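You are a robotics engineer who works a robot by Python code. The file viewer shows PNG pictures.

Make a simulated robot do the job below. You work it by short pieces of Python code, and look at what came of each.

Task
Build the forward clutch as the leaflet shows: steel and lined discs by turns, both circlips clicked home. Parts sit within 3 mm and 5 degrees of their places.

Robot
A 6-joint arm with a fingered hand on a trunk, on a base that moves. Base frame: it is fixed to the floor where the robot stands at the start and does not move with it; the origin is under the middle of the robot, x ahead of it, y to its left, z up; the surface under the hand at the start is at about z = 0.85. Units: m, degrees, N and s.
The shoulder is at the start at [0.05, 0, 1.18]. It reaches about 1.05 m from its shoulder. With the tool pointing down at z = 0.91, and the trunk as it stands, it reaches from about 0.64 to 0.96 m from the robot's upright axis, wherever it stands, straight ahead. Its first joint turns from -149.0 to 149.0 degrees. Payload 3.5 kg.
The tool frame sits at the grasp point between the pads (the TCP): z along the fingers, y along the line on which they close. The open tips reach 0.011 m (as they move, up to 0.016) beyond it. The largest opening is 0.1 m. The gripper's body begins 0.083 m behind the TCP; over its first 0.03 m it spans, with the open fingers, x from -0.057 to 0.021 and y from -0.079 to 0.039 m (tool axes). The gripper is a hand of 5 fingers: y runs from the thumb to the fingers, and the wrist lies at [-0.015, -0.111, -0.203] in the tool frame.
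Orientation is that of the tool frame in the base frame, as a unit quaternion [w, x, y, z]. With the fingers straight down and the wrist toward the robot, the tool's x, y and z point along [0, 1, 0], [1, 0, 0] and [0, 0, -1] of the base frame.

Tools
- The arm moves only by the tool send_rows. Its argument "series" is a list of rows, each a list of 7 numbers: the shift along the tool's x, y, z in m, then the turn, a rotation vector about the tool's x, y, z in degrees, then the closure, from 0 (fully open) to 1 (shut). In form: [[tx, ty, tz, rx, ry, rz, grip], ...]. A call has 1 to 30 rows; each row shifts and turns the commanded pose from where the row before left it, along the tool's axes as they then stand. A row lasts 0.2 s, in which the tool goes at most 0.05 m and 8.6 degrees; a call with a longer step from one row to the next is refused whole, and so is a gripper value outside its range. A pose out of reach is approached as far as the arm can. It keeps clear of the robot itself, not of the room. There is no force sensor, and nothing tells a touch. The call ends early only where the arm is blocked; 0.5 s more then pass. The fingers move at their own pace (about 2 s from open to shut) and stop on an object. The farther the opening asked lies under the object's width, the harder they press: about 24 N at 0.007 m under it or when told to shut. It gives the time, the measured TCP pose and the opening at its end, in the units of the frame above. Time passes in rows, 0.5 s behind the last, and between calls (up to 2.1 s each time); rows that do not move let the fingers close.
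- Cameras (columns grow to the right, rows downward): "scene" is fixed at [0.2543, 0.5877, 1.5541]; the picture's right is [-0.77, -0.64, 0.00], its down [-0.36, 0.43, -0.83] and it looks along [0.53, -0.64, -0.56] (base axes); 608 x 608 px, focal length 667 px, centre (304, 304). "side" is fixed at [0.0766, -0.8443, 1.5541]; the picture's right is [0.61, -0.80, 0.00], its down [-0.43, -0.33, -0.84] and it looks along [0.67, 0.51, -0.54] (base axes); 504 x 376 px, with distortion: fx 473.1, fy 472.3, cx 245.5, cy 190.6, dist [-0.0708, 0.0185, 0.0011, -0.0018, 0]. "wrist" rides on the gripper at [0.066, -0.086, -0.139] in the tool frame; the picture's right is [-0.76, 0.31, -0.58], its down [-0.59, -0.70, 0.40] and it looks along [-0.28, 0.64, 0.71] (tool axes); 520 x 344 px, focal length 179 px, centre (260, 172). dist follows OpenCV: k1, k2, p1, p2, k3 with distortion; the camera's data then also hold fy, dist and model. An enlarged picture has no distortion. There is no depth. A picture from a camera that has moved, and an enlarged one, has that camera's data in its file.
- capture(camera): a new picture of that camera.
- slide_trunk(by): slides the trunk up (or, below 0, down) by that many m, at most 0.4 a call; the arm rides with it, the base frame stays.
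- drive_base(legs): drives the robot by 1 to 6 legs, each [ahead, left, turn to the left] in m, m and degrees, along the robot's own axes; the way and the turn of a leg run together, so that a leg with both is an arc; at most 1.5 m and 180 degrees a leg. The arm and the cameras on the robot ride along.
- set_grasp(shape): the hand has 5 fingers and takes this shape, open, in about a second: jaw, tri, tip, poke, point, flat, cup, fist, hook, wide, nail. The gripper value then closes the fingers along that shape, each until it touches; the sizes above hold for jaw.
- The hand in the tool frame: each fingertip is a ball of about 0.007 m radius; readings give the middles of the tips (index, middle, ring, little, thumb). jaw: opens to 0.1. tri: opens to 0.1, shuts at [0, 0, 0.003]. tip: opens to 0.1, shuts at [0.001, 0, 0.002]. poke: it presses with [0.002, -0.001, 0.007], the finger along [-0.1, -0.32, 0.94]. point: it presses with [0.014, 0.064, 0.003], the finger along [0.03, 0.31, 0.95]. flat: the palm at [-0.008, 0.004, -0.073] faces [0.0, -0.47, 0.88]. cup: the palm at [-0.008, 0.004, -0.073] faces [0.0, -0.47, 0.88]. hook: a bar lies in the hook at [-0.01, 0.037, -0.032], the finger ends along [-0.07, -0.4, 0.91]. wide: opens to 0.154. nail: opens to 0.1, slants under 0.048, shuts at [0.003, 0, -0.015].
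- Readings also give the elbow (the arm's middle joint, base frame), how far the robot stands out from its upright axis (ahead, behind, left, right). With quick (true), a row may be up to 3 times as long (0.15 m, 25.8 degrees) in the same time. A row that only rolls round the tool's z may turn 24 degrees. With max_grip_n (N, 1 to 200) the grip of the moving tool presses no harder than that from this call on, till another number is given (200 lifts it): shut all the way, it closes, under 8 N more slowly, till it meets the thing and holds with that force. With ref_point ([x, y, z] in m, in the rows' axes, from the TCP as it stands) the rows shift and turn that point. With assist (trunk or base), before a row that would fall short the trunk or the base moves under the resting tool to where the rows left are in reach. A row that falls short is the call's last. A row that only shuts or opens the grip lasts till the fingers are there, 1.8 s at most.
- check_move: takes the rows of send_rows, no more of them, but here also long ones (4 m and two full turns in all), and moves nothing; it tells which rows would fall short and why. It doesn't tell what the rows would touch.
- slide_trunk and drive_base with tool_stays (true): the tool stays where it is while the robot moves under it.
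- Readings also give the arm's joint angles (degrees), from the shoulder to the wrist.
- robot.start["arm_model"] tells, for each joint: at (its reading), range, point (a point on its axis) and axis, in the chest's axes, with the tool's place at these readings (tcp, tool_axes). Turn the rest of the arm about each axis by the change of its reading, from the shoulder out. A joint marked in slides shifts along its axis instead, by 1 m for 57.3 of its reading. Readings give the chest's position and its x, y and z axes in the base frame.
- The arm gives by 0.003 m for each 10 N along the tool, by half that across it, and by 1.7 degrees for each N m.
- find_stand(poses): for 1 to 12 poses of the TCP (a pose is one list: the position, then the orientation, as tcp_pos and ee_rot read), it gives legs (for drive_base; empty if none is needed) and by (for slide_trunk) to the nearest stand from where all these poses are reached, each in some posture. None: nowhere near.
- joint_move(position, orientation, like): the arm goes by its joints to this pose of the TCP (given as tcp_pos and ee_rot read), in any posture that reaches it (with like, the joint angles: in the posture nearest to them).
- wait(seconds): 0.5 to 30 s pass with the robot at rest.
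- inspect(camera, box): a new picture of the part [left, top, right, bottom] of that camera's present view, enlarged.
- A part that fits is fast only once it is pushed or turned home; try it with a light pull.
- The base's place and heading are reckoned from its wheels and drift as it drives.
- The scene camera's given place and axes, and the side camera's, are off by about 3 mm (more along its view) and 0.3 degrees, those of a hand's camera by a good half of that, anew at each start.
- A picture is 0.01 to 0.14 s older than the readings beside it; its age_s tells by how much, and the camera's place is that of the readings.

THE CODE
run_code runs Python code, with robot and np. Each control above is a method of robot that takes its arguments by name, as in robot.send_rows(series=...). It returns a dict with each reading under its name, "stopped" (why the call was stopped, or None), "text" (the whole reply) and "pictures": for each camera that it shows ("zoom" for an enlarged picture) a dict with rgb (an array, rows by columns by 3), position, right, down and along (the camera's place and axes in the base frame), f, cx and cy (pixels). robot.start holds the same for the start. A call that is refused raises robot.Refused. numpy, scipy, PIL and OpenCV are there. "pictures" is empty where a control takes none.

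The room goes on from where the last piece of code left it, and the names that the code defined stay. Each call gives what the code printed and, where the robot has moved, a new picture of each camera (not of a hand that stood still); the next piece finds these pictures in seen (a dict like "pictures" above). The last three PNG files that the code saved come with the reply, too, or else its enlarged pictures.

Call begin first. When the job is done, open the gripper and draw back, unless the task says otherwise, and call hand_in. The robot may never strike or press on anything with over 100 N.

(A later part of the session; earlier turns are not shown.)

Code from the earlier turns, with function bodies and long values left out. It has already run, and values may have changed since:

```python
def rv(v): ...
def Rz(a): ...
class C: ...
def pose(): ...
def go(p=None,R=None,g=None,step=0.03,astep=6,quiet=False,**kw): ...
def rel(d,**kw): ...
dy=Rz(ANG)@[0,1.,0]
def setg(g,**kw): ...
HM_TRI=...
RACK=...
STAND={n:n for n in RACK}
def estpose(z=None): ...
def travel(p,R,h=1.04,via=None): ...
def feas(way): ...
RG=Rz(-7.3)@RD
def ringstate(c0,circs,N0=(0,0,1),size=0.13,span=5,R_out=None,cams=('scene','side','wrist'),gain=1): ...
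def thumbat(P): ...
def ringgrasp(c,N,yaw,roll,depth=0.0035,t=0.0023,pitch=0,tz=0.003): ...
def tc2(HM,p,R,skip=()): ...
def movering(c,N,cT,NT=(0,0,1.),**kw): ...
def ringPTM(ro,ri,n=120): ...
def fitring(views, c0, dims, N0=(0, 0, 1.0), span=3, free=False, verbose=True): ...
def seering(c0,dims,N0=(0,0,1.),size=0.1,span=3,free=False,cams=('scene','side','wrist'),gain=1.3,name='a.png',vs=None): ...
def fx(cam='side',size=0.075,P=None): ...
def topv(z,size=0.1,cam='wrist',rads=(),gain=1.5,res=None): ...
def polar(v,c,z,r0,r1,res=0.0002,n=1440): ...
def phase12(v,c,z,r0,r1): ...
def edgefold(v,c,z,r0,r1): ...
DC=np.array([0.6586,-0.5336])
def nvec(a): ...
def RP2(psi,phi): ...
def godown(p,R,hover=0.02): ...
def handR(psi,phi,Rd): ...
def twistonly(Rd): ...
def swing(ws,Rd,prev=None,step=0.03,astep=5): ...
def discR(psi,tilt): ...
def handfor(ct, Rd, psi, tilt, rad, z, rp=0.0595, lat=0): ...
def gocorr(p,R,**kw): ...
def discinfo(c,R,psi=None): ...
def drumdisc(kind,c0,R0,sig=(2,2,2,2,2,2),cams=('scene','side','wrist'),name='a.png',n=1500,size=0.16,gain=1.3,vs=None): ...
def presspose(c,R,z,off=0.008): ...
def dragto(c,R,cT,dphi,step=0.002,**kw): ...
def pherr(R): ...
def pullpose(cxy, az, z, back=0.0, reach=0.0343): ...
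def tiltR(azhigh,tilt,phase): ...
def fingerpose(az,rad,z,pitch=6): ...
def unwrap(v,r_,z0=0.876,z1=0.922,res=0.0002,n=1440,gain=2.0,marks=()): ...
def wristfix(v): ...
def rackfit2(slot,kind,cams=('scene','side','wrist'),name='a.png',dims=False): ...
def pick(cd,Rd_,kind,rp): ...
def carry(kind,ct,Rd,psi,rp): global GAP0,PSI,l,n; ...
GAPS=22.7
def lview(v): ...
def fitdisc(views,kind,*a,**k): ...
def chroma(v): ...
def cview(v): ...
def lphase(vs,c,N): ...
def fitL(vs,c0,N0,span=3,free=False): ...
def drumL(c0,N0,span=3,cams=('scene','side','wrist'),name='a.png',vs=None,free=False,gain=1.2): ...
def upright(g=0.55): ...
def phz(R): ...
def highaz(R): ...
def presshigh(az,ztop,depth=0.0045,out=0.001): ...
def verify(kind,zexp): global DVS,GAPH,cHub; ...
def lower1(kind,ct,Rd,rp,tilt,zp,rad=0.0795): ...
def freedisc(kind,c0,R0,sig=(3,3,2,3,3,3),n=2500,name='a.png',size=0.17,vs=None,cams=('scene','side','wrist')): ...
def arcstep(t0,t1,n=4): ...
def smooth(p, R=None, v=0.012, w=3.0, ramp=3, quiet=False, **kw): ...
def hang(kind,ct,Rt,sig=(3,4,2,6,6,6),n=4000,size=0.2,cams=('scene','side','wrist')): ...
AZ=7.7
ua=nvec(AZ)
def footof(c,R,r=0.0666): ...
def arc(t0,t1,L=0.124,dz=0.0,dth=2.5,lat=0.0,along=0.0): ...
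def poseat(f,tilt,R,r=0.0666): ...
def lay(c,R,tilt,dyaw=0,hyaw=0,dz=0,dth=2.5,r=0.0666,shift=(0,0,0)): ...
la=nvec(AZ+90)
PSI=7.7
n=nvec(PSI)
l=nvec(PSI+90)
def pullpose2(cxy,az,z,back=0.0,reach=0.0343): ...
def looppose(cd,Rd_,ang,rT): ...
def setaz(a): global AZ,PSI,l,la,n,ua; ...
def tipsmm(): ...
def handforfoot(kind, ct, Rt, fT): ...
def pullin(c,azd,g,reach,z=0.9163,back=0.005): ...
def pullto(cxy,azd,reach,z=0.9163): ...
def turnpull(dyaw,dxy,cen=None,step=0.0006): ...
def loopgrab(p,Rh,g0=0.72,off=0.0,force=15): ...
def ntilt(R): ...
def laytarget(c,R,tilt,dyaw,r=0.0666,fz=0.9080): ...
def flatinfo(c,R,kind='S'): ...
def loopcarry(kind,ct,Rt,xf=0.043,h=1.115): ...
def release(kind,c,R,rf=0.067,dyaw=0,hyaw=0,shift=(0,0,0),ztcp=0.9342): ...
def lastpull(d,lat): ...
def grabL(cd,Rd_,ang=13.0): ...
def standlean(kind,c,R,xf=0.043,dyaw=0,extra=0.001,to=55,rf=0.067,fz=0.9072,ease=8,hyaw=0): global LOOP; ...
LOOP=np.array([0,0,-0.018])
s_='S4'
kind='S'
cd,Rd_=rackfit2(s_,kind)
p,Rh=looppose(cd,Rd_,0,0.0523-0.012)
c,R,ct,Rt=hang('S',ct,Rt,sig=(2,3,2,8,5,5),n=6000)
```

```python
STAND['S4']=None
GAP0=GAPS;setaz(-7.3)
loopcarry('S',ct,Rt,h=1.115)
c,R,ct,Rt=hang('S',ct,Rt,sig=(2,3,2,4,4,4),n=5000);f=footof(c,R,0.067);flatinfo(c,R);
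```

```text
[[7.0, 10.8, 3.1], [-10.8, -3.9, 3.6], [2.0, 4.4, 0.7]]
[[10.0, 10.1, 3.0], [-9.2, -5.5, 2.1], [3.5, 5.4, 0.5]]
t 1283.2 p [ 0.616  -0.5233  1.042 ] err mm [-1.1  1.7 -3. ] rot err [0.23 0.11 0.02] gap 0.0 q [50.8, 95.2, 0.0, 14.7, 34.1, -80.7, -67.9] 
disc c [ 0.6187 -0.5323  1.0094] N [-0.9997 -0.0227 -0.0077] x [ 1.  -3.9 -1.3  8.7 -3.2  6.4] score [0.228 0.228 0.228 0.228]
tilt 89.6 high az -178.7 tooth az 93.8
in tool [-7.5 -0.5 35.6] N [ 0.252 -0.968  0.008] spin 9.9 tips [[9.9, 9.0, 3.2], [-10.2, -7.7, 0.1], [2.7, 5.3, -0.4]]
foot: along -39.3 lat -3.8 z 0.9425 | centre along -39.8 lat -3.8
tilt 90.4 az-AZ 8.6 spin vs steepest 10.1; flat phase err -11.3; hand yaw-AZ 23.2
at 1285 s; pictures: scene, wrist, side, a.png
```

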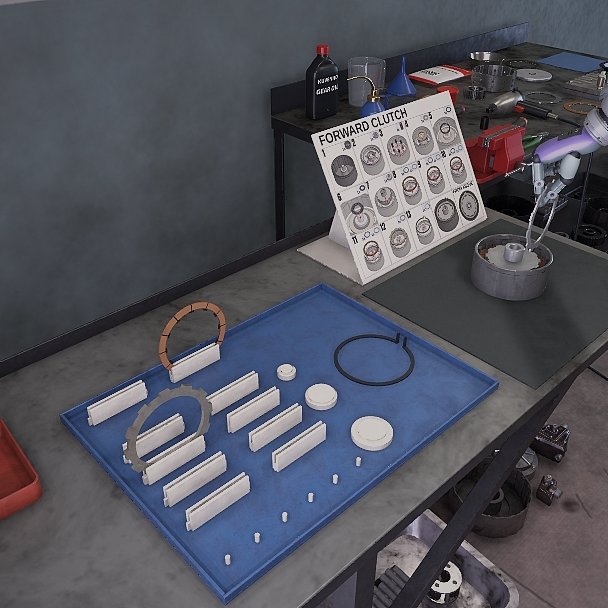

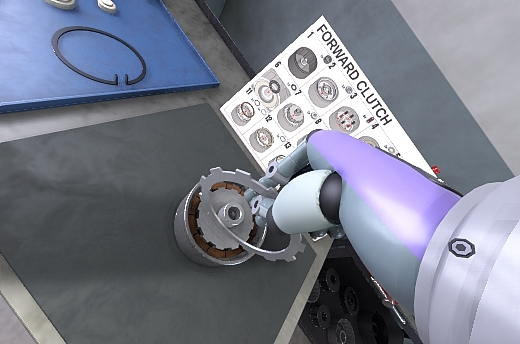

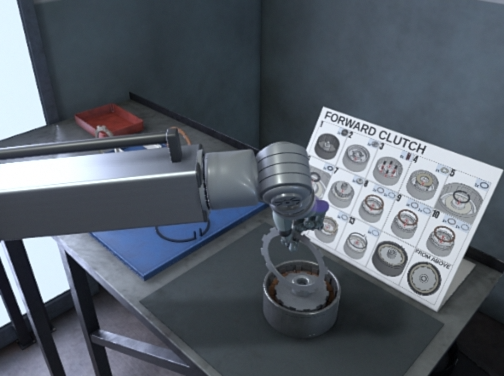

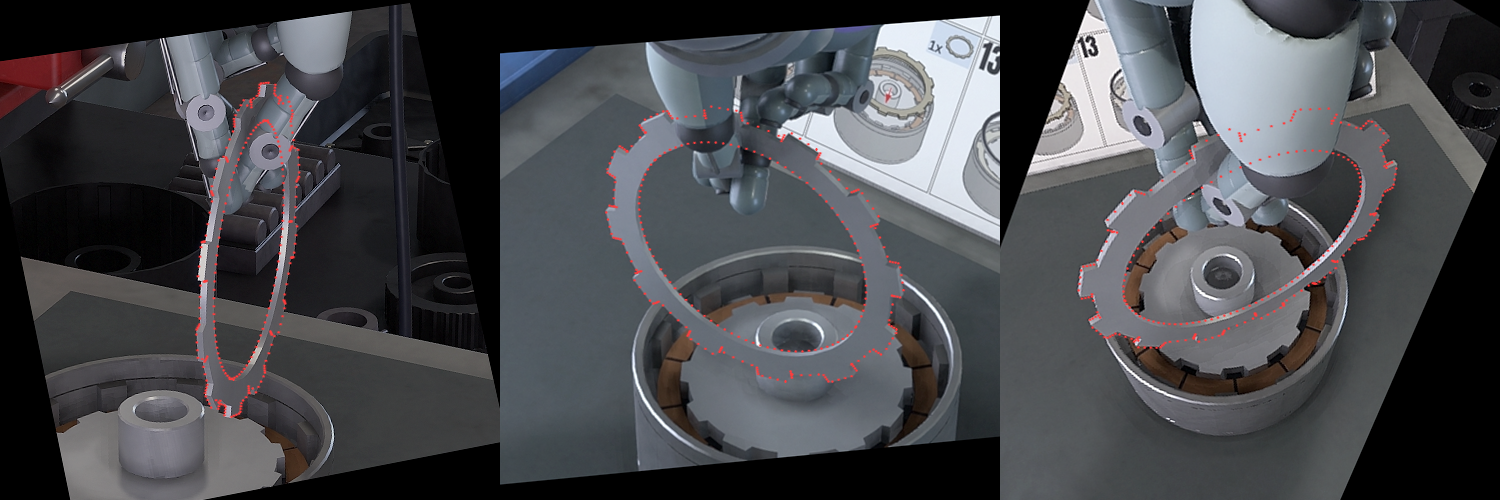

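```python
setg(1.0,max_grip_n=8);print(tipsmm())
setaz(7.7)
robot.wait(seconds=1)
c,R,ct,Rt=hang('S',ct,Rt,sig=(2,2,2,3,3,3),n=3000);e=flatinfo(c,R)
N_,t0_,az_=ntilt(R)
def standlean(kind,c,R,xf=0.043,dyaw=0,extra=0.001,to=55,rf=0.067,fz=0.9072,ease=8,hyaw=0,h=0.019):
    global LOOP
    f=footof(c,R,rf);fT=np.r_[DC,fz]-ua*xf;A=Rz(dyaw)
    smooth(fT+A@(C.p-f)+[0,0,0.004],A@C.R,v=0.005,quiet=True)
    rel([0,0,-0.004-extra],step=0.0015,quiet=True)
    c=fT+A@(c-f);R=A@R
    LOOP=np.array([0,0,-h])
    cg,Rg=lay(c,R,72,r=rf,dth=2,hyaw=hyaw*0.5)
    if ease: setg(1.0,max_grip_n=ease)
    print(tipsmm())
    cg,Rg=lay(cg,Rg,to,r=rf,hyaw=hyaw*0.5)
    c,R,ct,Rt=hang(kind,C.R.T@(cg-C.p),C.R.T@Rg,sig=(3,3,2,4,4,4),n=6000);f=footof(c,R,rf);flatinfo(c,R)
    return c,R,ct,Rt
c,R,ct,Rt=standlean('S',c,R,dyaw=AZ+1.5-az_,to=60,ease=0,hyaw=-6,h=0.022)
```

```text
[[9.6, 10.4, 2.5], [-9.5, -7.5, 0.8], [1.4, 4.2, 0.2]]
disc c [ 0.6188 -0.5303  1.0086] N [-0.997   0.0733 -0.0239] x [-0.4  2.2 -0.2 -5.8 -0.  -1.6] score [0.236 0.236 0.236 0.236]
tilt 88.6 high az 175.8 tooth az 95.0
in tool [-5.6  0.1 36.4] N [ 0.344 -0.939  0.024] spin 8.4 tips [[9.6, 10.4, 2.5], [-9.5, -7.5, 0.8], [1.4, 4.2, 0.2]]
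tilt 91.4 az-AZ -11.9 spin vs steepest 8.4; flat phase err 11.5; hand yaw-AZ 8.2
foot: along -37.4 lat 8.3 z 0.9416 | centre along -39.0 lat 8.6
foot: along -43.0 lat -0.0 z 0.9072 | centre along -44.6 lat -0.0
t 1292.7 p [ 0.6522 -0.527   1.0006] err mm [-0.3  1.2 -3.1] rot err [0.08 0.35 0.17] gap 0.0 q [49.2, 91.8, 0.0, 17.2, 35.8, -83.2, -77.2] 
[[8.8, 10.9, 3.0], [-10.0, -5.7, 0.6], [0.9, 4.9, 1.3]]
foot: along -43.0 lat -0.0 z 0.9072 | centre along -22.3 lat 0.5
t 1294.4 p [ 0.6772 -0.5234  0.9899] err mm [ 1.2  1.  -3.4] rot err [ 0.41  0.   -0.07] gap 0.0 q [47.8, 91.0, 0.0, 17.5, 35.6, -79.8, -73.9] 
disc c [ 0.6517 -0.5322  0.9662] N [-0.8376 -0.2013  0.5079] x [ 2.4  1.  -2.   3.9  0.1 -2.4] score [0.244 0.244 0.244 0.244]
tilt 59.5 high az 13.5 tooth az 21.3
in tool [  2.4 -25.4  27.1] N [ 0.147 -0.849 -0.508] spin -1.2 tips [[10.3, 12.0, 3.5], [-9.7, -5.0, 1.0], [2.5, 4.9, -0.1]]
foot: along -40.5 lat -1.2 z 0.9084 | centre along -6.7 lat 2.3
tilt 59.5 az-AZ 5.8 spin vs steepest 4.0; flat phase err -5.2; hand yaw-AZ 15.6
at 1294 s; pictures: scene, wrist, side, a.png
```

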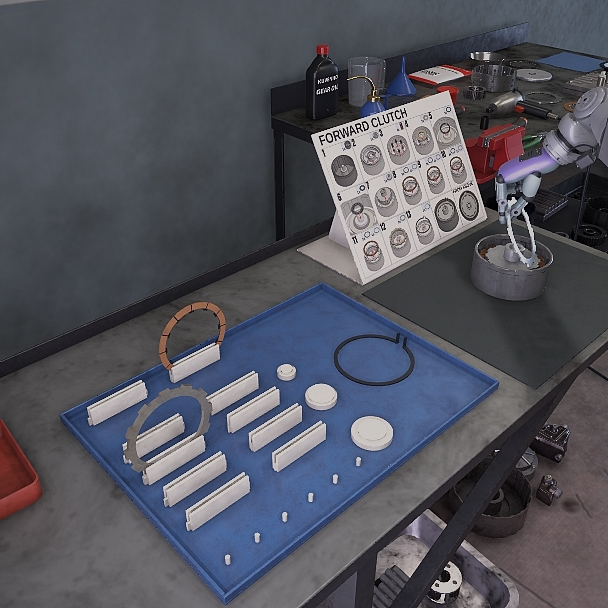

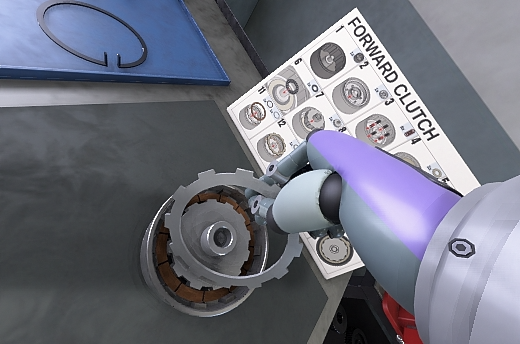

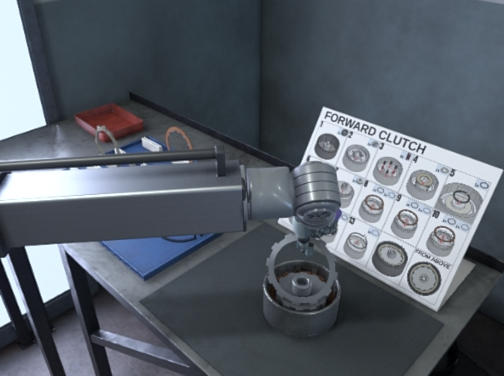

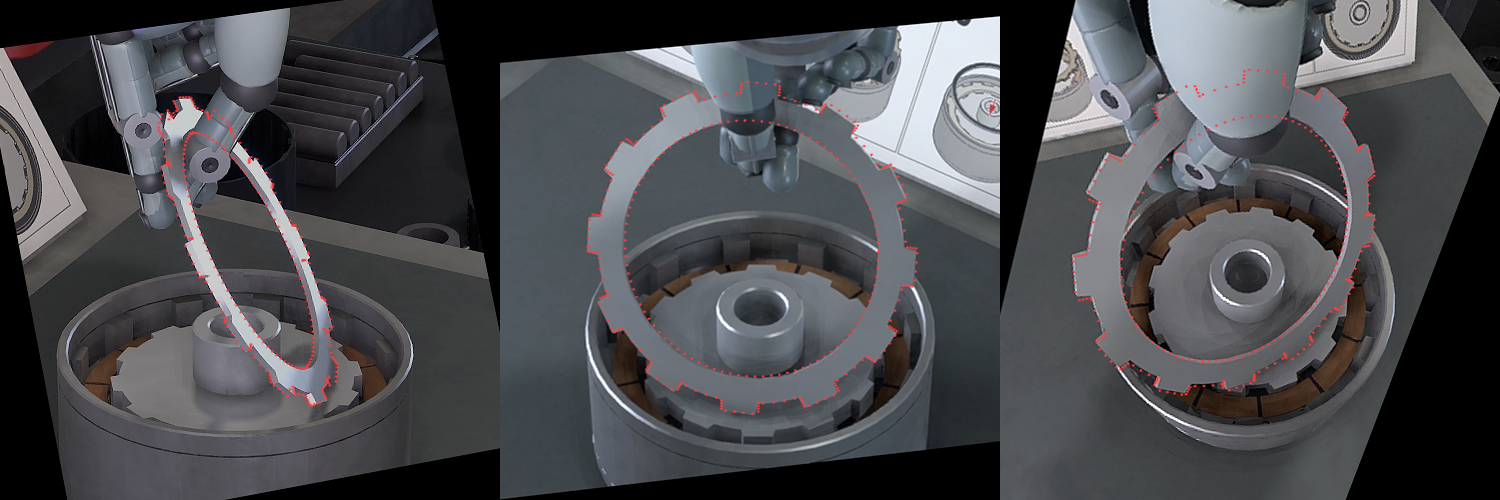

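```python
setaz(22.7)
cg,Rg=lay(c,R,38,r=0.067,dyaw=4.0,hyaw=-2)
c,R,ct,Rt=hang('S',C.R.T@(cg-C.p),C.R.T@Rg,sig=(3,3,2,4,4,4),n=5000);f=footof(c,R,0.067);flatinfo(c,R);
```

```text
foot: along -39.4 lat 9.4 z 0.9084 | centre along -5.8 lat 3.9
t 1297.1 p [ 0.7073 -0.5089  0.9606] err mm [-0.8  1.  -3.5] rot err [ 0.67  0.37 -0.14] gap 0.0 q [45.3, 88.9, 0.0, 18.1, 34.9, -75.8, -71.1] 
disc c [ 0.6691 -0.5251  0.9506] N [-0.6349 -0.0286  0.772 ] x [ 0.4 -0.9  0.7 -9.9  0.  -1.7] score [0.267 0.267 0.266 0.266]
tilt 39.5 high az 2.6 tooth az 20.5
in tool [ -0.  -41.9  13.5] N [ 0.204 -0.602 -0.772] spin -1.1 tips [[10.1, 11.5, 2.4], [-10.3, -4.3, -0.2], [2.0, 4.2, -0.2]]
foot: along -35.6 lat 21.5 z 0.9080 | centre along 13.0 lat 3.7
tilt 39.5 az-AZ -20.1 spin vs steepest 14.0; flat phase err -6.1; hand yaw-AZ -1.4
at 1297 s; pictures: scene, wrist, side, a.png
```

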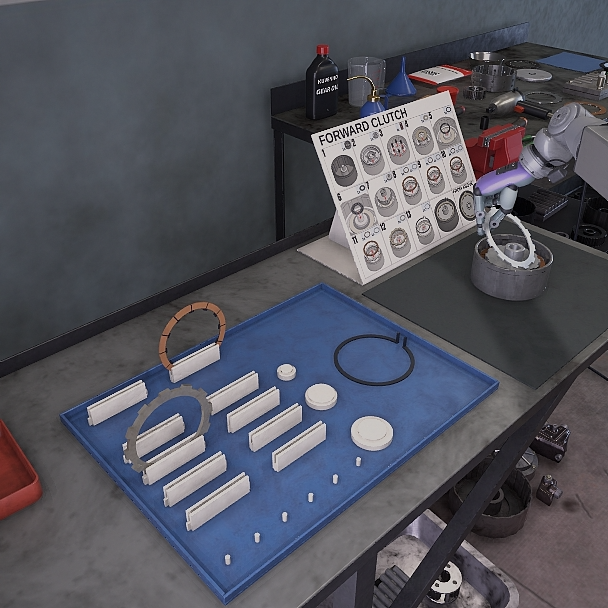

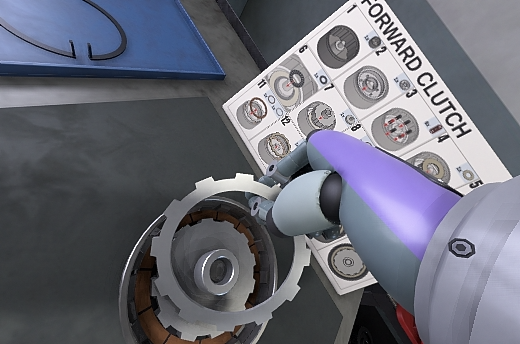

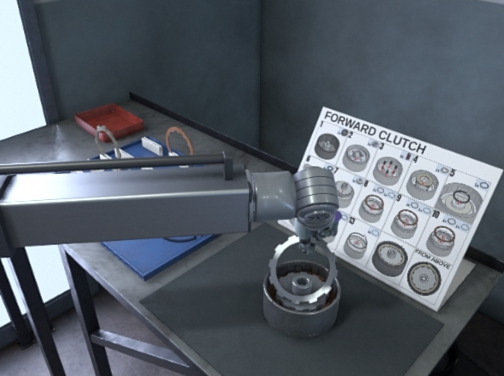

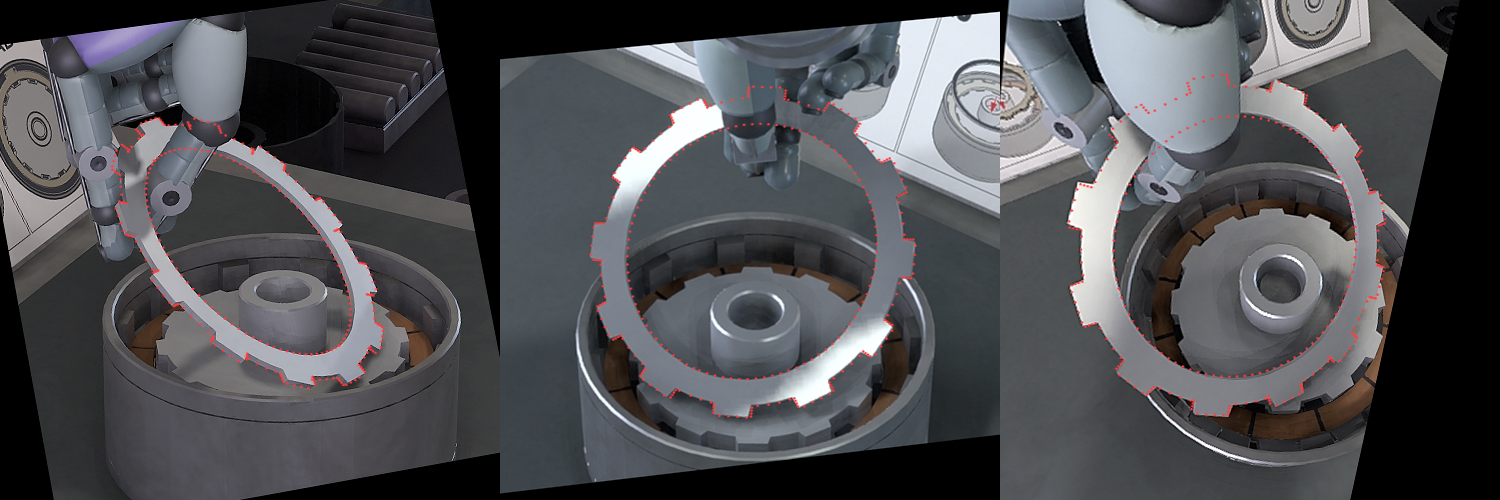

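```python
A=Rz(7)
pT,RT=c+A@(C.p-c)-ua*0.002-la*0.001,A@C.R
print(feas([(pT,RT),(pT+ua*0.015-[0,0,0.026],RT)]))
smooth(pT,RT,v=0.002,w=1.0)
c,R,ct,Rt=hang('S',ct,Rt,sig=(3,3,2,4,4,4),n=5000);f=footof(c,R,0.067);flatinfo(c,R);
```

```text
ok
t 1299.7 p [ 0.7035 -0.5063  0.9608] err mm [-1.   0.7 -3.3] rot err [ 0.51  0.63 -0.34] gap 0.0 q [45.4, 89.0, 0.0, 18.5, 35.8, -79.8, -76.9] 
disc c [ 0.6666 -0.5239  0.9508] N [-0.6302 -0.0897  0.7712] x [ 0.5  3.1  0.5 -1.   0.1 -4. ] score [0.265 0.265 0.265 0.265]
tilt 39.5 high az 8.1 tooth az 22.7
in tool [  3.1 -41.3  13.3] N [ 0.22  -0.597 -0.771] spin -7.0 tips [[8.5, 12.1, 2.7], [-10.5, -6.1, 2.3], [0.7, 3.9, 1.0]]
foot: along -38.8 lat 18.9 z 0.9082 | centre along 11.2 lat 5.9
tilt 39.5 az-AZ -14.6 spin vs steepest 11.3; flat phase err -3.3; hand yaw-AZ 5.6
at 1300 s; pictures: scene, wrist, side, a.png
```

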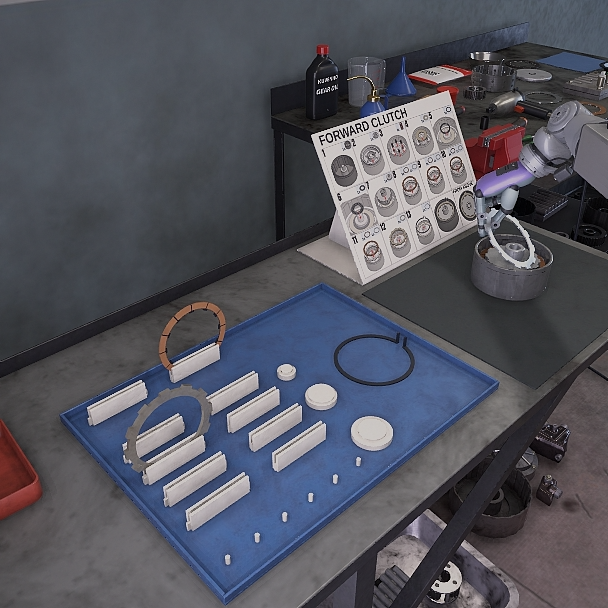

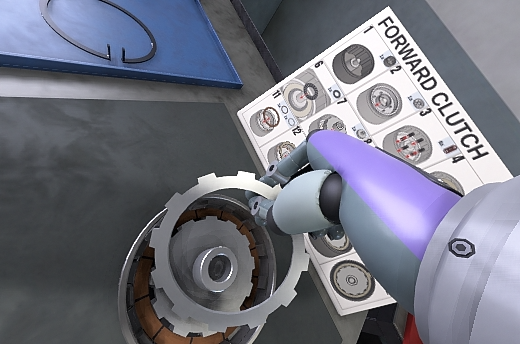

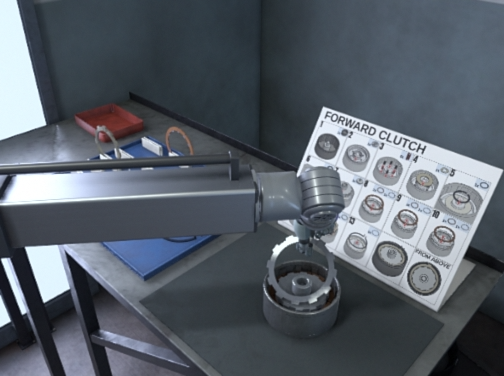

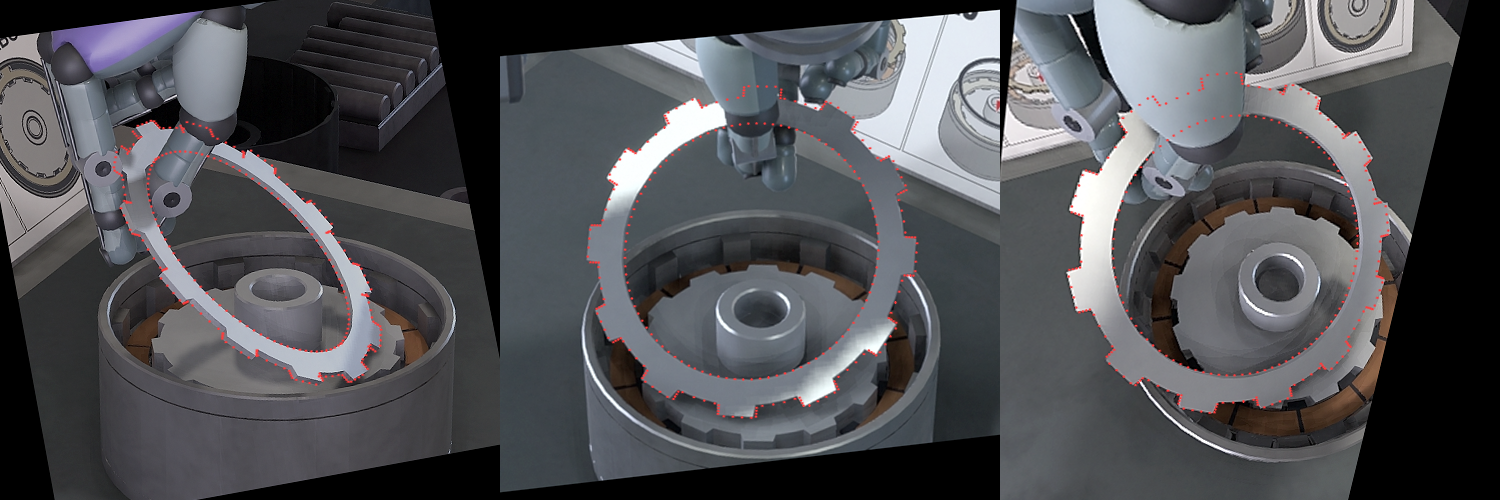

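```python
LOOP=np.array([0,0.002,-0.023])
cg,Rg=release('S',c,R,dyaw=0.5,hyaw=0,shift=-la*0.001+ua*0.002,ztcp=0.9378)
c,R=drumdisc('S',cg-n*0.005,Rg,sig=(5,4,1.5,4,4,4),n=8000)
```

```text
foot: along -38.8 lat 18.9 z 0.9082 | centre along 11.2 lat 5.9
foot: along -38.8 lat 18.9 z 0.9082 | centre along 11.2 lat 5.9
t 1301.8 p [ 0.7229 -0.5028  0.9349] err mm [-0.3  1.  -3.1] rot err [ 0.51  0.63 -0.34] gap 0.0 q [44.3, 87.1, 0.0, 19.2, 35.9, -77.7, -77.0] 
tilt 24.93728123964445 [ 0.7232 -0.5038  0.938 ]
0.96 [[9.1, 10.1, 3.3], [-8.9, 9.2, 4.0], [-0.2, -9.8, 2.7]]
0.92 [[9.1, 10.5, 3.0], [-7.9, 11.4, 4.3], [0.1, -11.7, 3.4]]
0.88 [[8.9, 13.2, 5.0], [-9.0, 14.3, 4.2], [-0.2, -14.0, 2.9]]
foot: along -36.8 lat 17.9 z 0.9082 | centre along 22.1 lat 3.1
disc c [ 0.6699 -0.5269  0.9197] N [-0.153  -0.0984  0.9833] x [-9.1 -0.5  0.9  4.6  0.1 -1.5] score [0.255 0.255 0.255 0.255]
disc: d 13.0 lat 1.8 z 0.9197 tilt(near up) 10.3 roll 1.8 phase err -4.0 (az 18.7)
at 1307 s; pictures: scene, wrist, side, a.png
```

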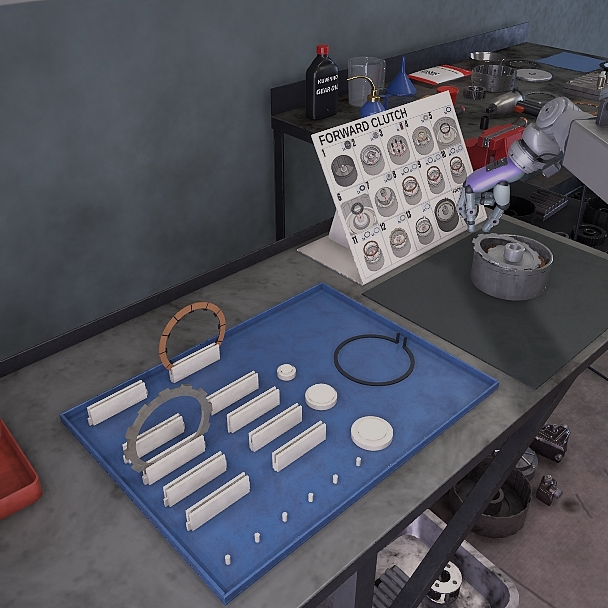

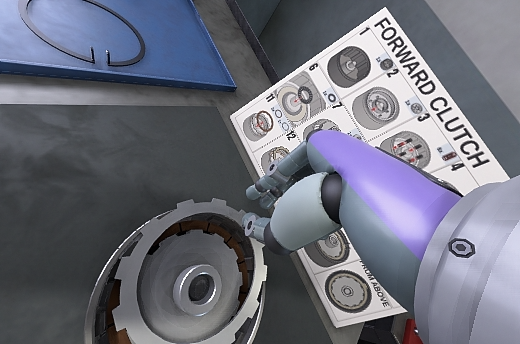

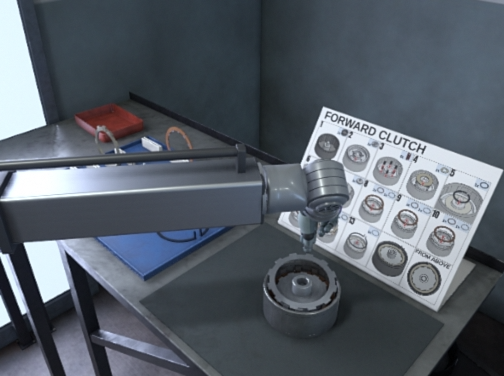

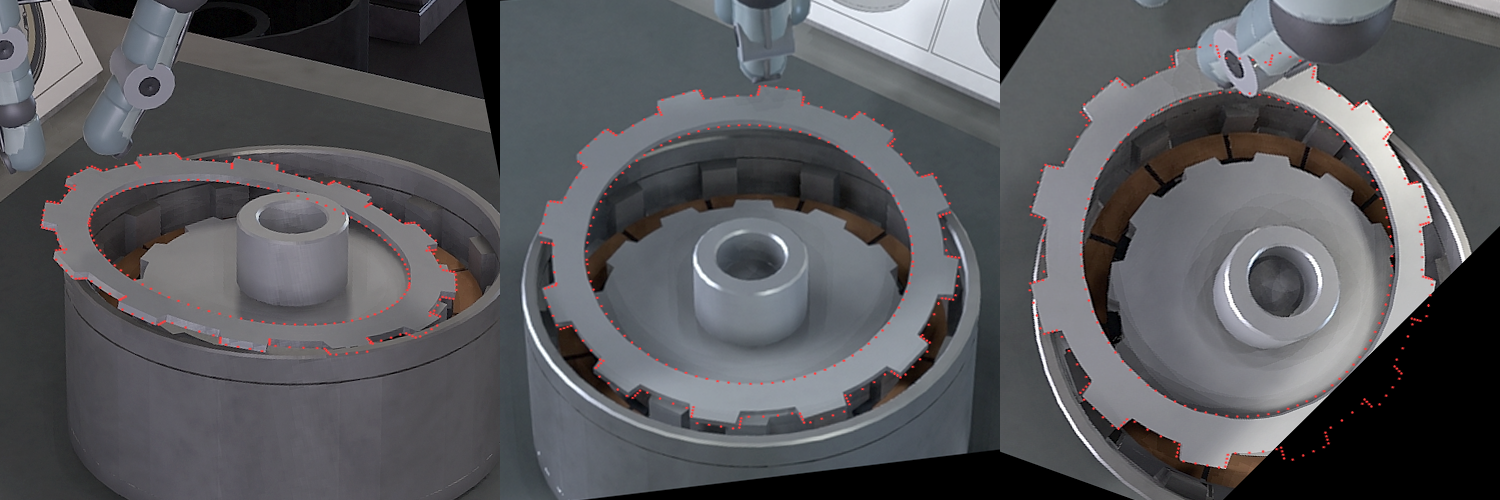

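```python
pullin(c,PSI+pherr(R),0.55,0.0343,z=0.9160)
pullto(DC+n[:2]*0.0055,PSI+1.0,0.0343,z=0.9158)
c,R=drumdisc('S',np.r_[DC+n[:2]*0.006,0.918],Rz(3.5)@R,sig=(2,2,3,3,3,2),n=4000)
```

```text
t 1317.0 p [ 0.6366 -0.5424  0.9177] err mm [ 0.1  1.8 -3.4] rot err [ 0.38  0.08 -0.07] gap 0.0451 q [41.7, 85.2, 0.0, 12.0, -12.2, -50.2, 21.1] 
disc c [ 0.6624 -0.5291  0.9173] N [-0.096  -0.1186  0.9883] x [-0.9  2.6 -0.7  1.7  2.6 -1.5] score [0.222 0.222 0.222 0.222]
disc: d 5.2 lat 2.7 z 0.9173 tilt(near up) 7.7 roll 4.2 phase err -1.8 (az 20.9)
at 1317 s; pictures: scene, wrist, side, a.png
```

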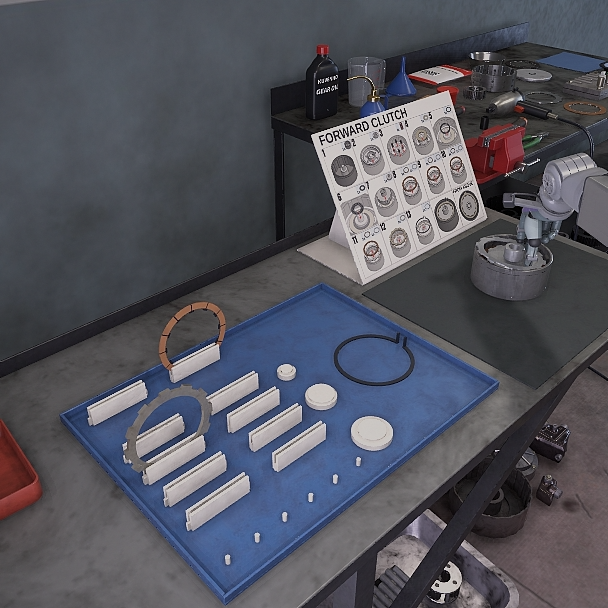

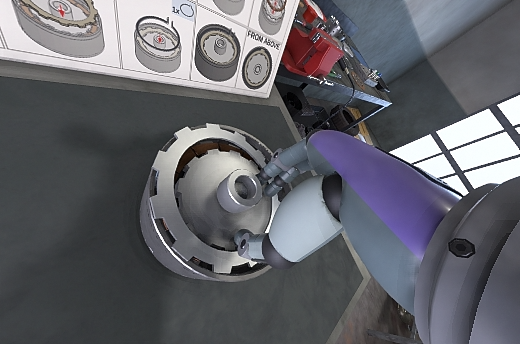

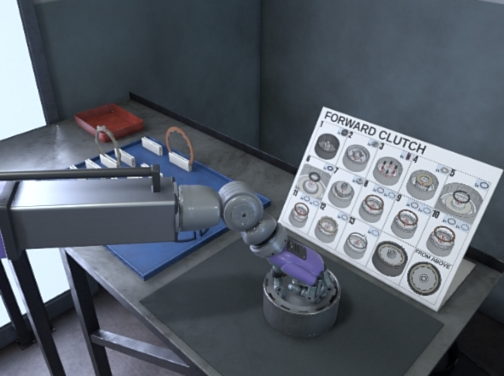

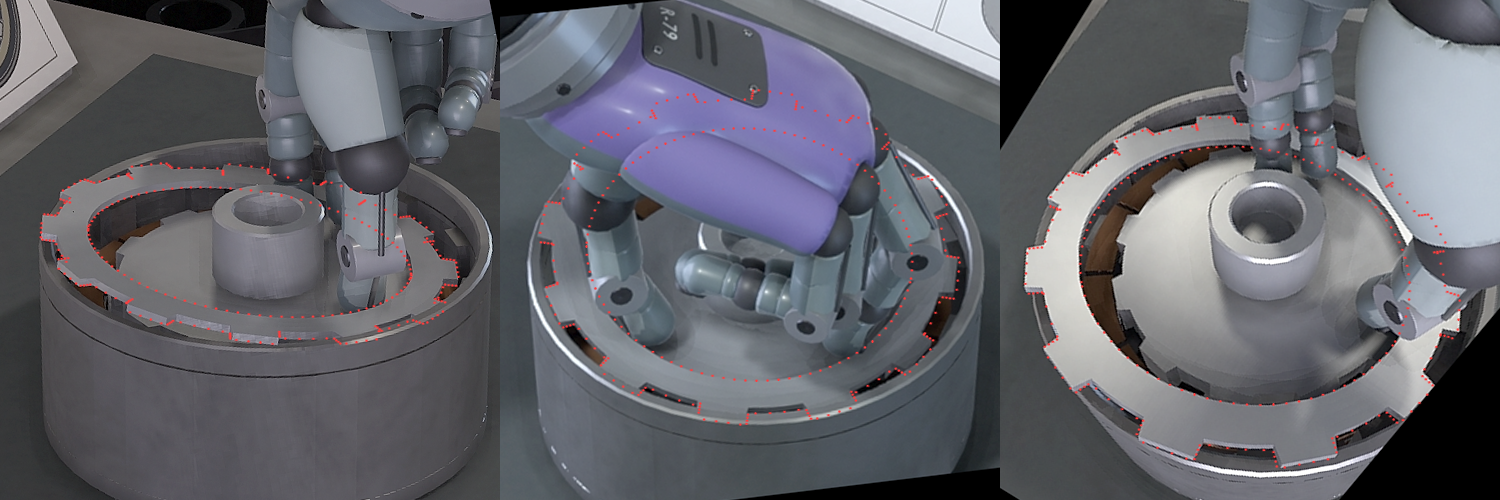

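```python
turnpull(2.2,-n*0.0022-l*0.0026,c)
c,R=drumdisc('S',np.r_[DC+n[:2]*0.003+l[:2]*0.001,0.917],Rz(1)@R,sig=(2,2,3,3,3,2),n=4000)
```

```text
t 1318.7 p [ 0.6357 -0.5456  0.9196] err mm [-0.4  2.8 -1.5] rot err [ 0.56  0.27 -0.24] gap 0.0451 q [42.3, 85.3, 0.0, 12.1, -10.2, -49.9, 17.5] 
disc c [ 0.6613 -0.5318  0.917 ] N [-0.098  -0.1221  0.9877] x [ 0.2 -0.4 -0.   0.  -0.3 -0. ] score [0.211 0.211 0.211 0.211]
disc: d 3.2 lat 0.6 z 0.9170 tilt(near up) 7.9 roll 4.3 phase err -0.9 (az 21.8)
at 1319 s; pictures: scene, wrist, side, a.png
```

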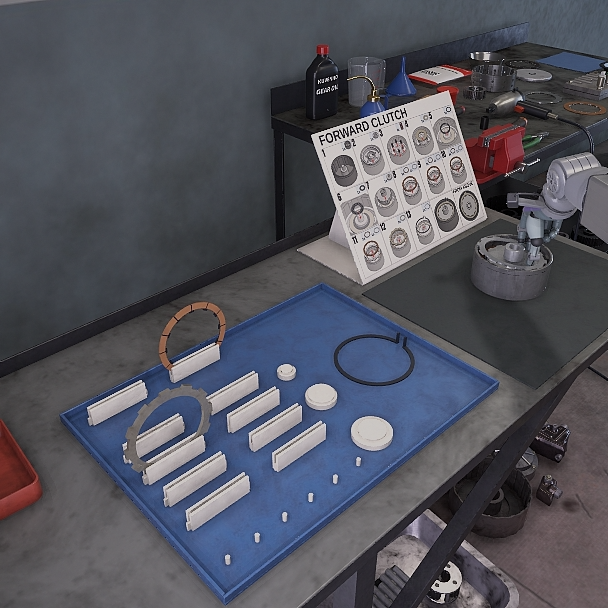

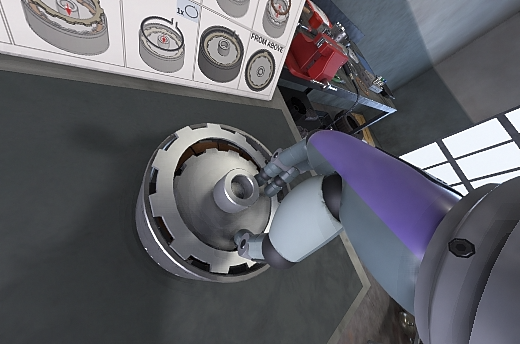

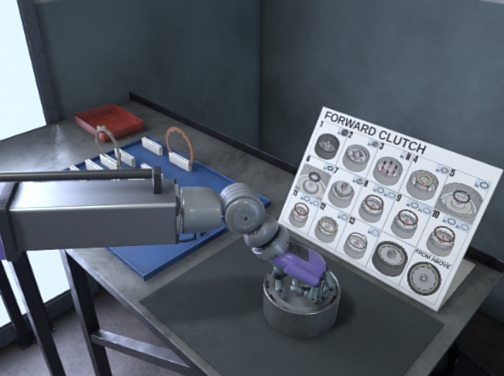

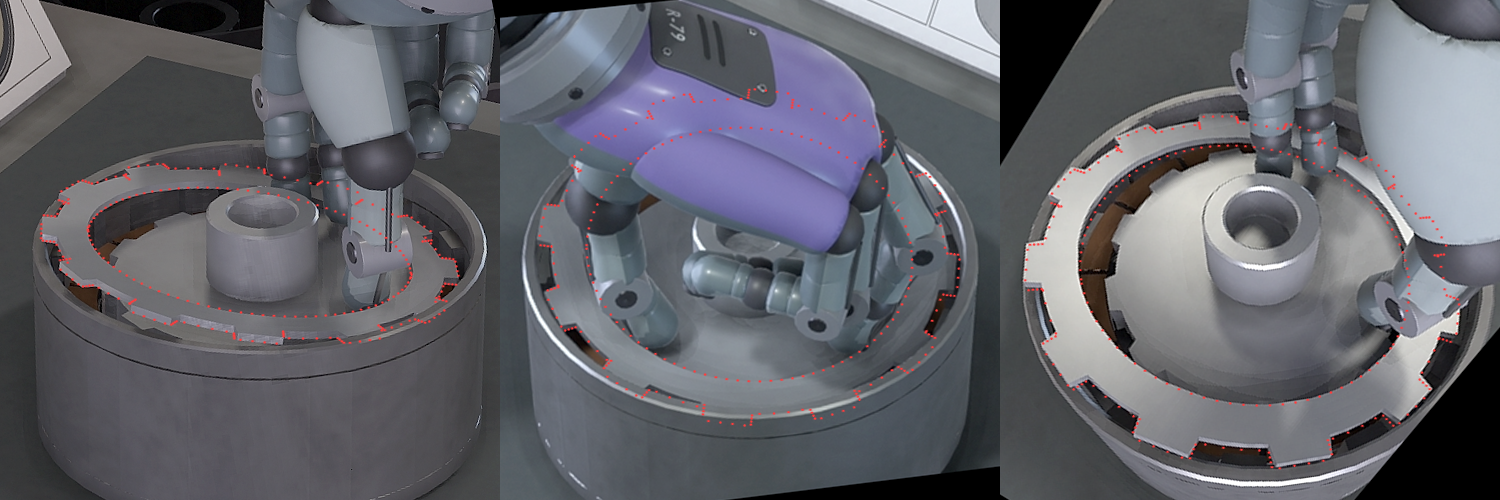

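```python
vs=lastpull(0.0038,0.0008)
```

```text
t 1320.0 p [ 0.6329 -0.5473  0.9183] err mm [ 0.   3.3 -2.8] rot err [ 0.56  0.27 -0.24] gap 0.0451 q [42.5, 85.3, 0.0, 12.1, -10.0, -49.9, 17.3]
at 1323 s; pictures: scene, wrist, side, b.png
```

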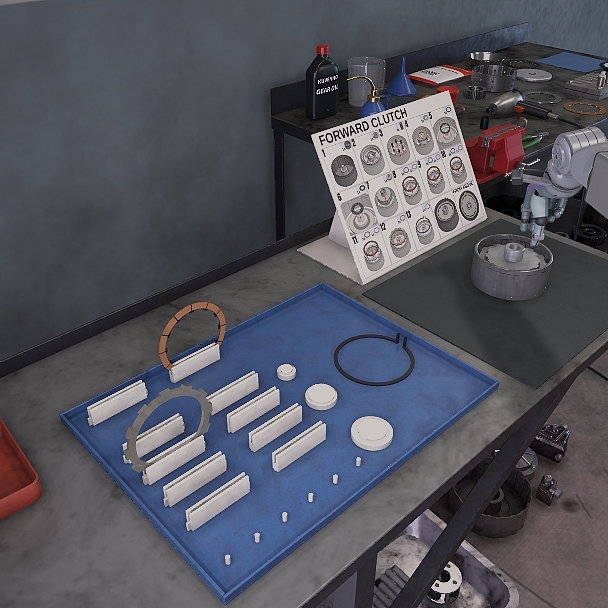

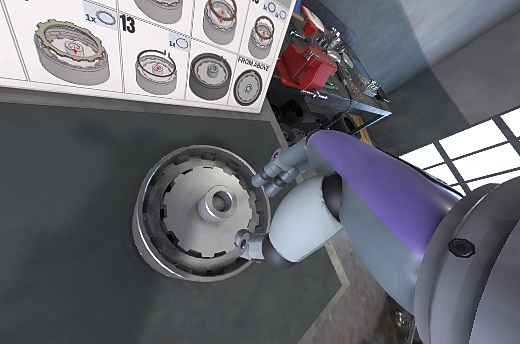

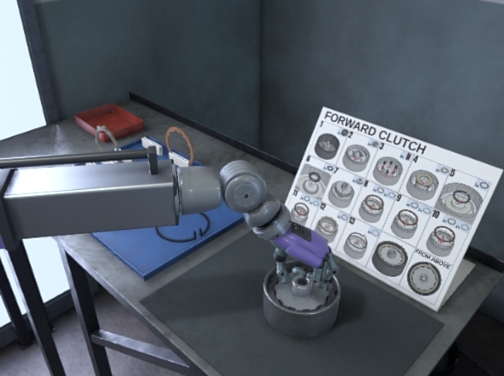

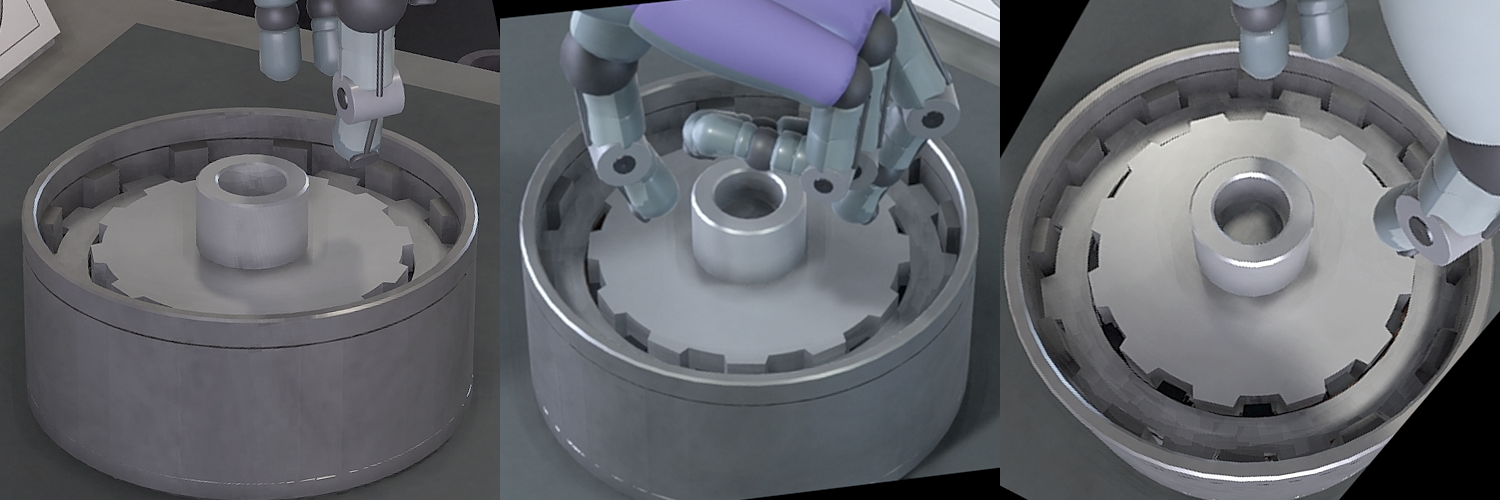

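```python
c,R=verify('S',0.9005)
```

```text
locate n 8 res 0.2 tool-cmd mm [-0.56  0.3  -4.39] deg [0.66 0.33 0.01]
fit c [ 0.6579 -0.534   0.9306] N [-0.0016  0.0024  1.    ] tilt deg 0.16 score [0.242 0.242 0.242 0.242 0.242]
fit c [ 0.6587 -0.5338  0.92  ] N [0. 0. 1.] tilt deg 0.0 score [0.26 0.26 0.26 0.26 0.26]
hub phase -2.8503722623311423 0.5670707595466704
disc c [ 0.6581 -0.5333  0.9   ] N [-0.0032  0.0061  1.    ] x [ 0.5 -0.3 -0.5  0.3  0.2  0.4] score [0.183 0.183 0.183 0.182]
disc: d -0.3 lat 0.5 z 0.9000 tilt(near up) 0.0 roll -0.4 phase err 0.4 (az 173.1)
wrist fix [ 0.2  -0.16  1.22]
at 1325 s; pictures: scene, wrist, side, a.png, b.png
```

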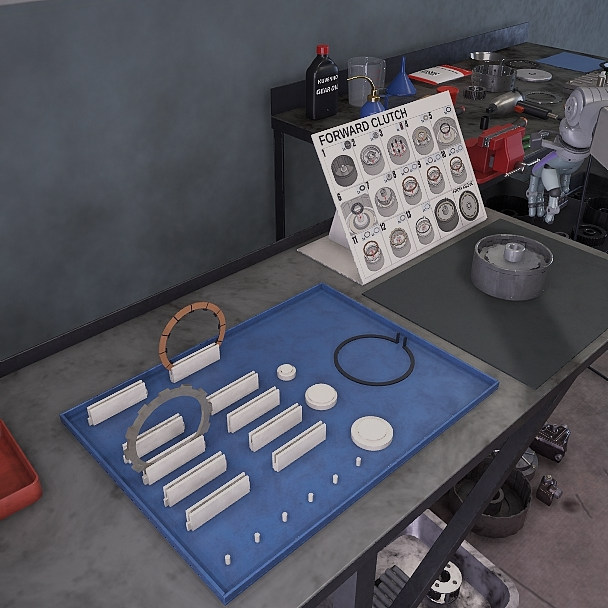

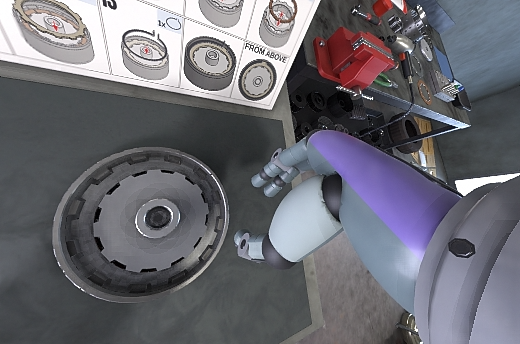

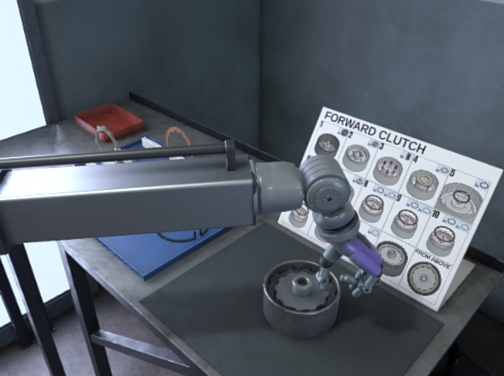

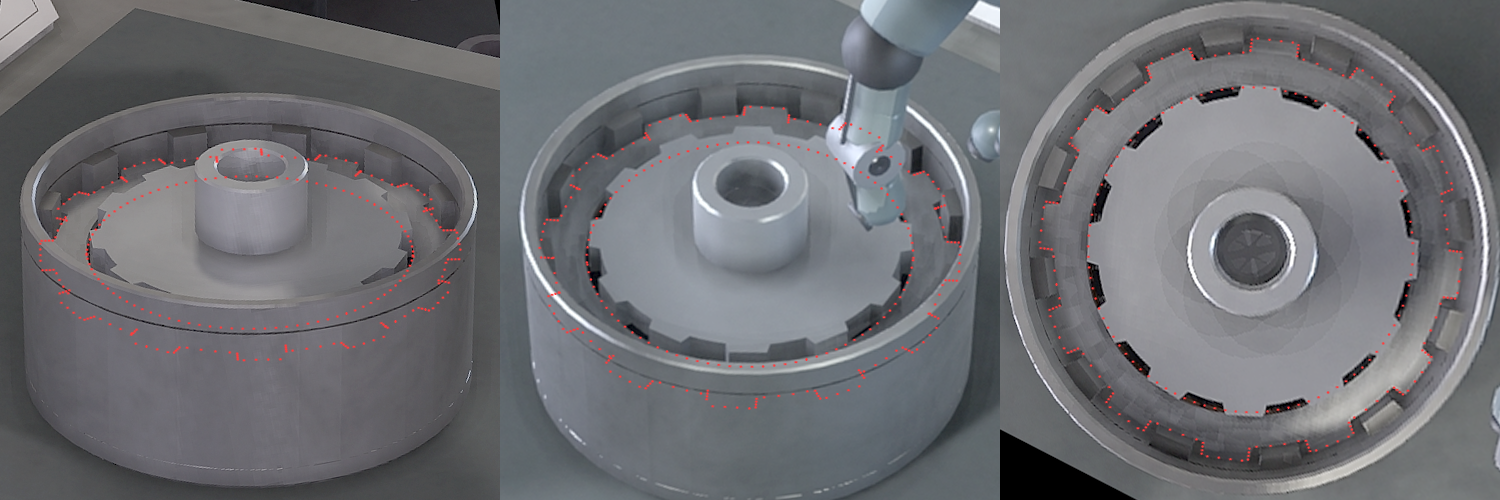

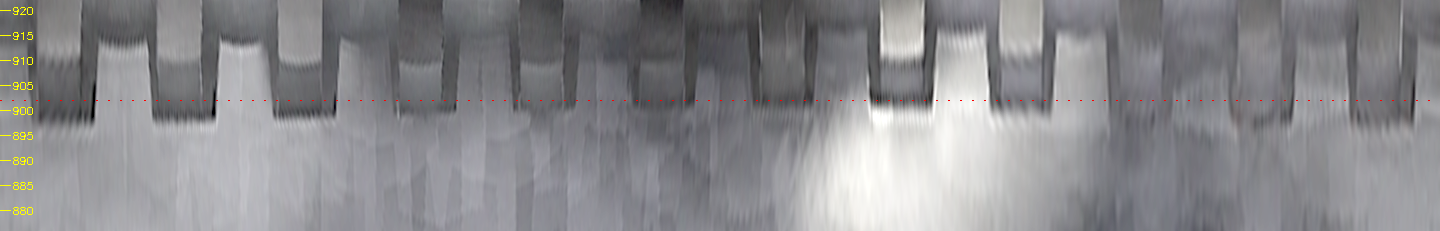

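```python
GAPH=12.2
pe,Re=estpose();pm,Rm=pose();print(pe-C.p,pm-C.p)
C.p=C.p+(pm-C.p)*0.8
s_='L4';kind='L'
rel([0,0,max(0.002,1.02-C.p[2])],g=0.75,step=0.02,quiet=True)
travel(np.r_[RACK[s_],1.03]+dy*-0.02,RG,h=1.045);print(pose()[0]-C.p)
cd,Rd_=rackfit2(s_,kind)
p,Rh=looppose(cd,Rd_,13,0.0523-0.012)
print(p,feas([(p+[0,0,0.05],Rh),(p,Rh)]))
```

```text
[-0.0003  0.0004 -0.0026] [-0.001   0.0005 -0.0033]
[ 0.0015 -0.0012  0.0021]
disc c [0.927  0.0465 0.9181] N [-0.991   0.1341  0.003 ] x [ 1.1 -2.2 -0.6 -0.4  0.2 -3.5] score [0.227 0.227 0.227 0.227]
phase -3.2976625451834303 lean 0.173273583515718
[0.9284 0.0555 0.9574] ok
at 1332 s; pictures: scene, wrist, side, a.png
```

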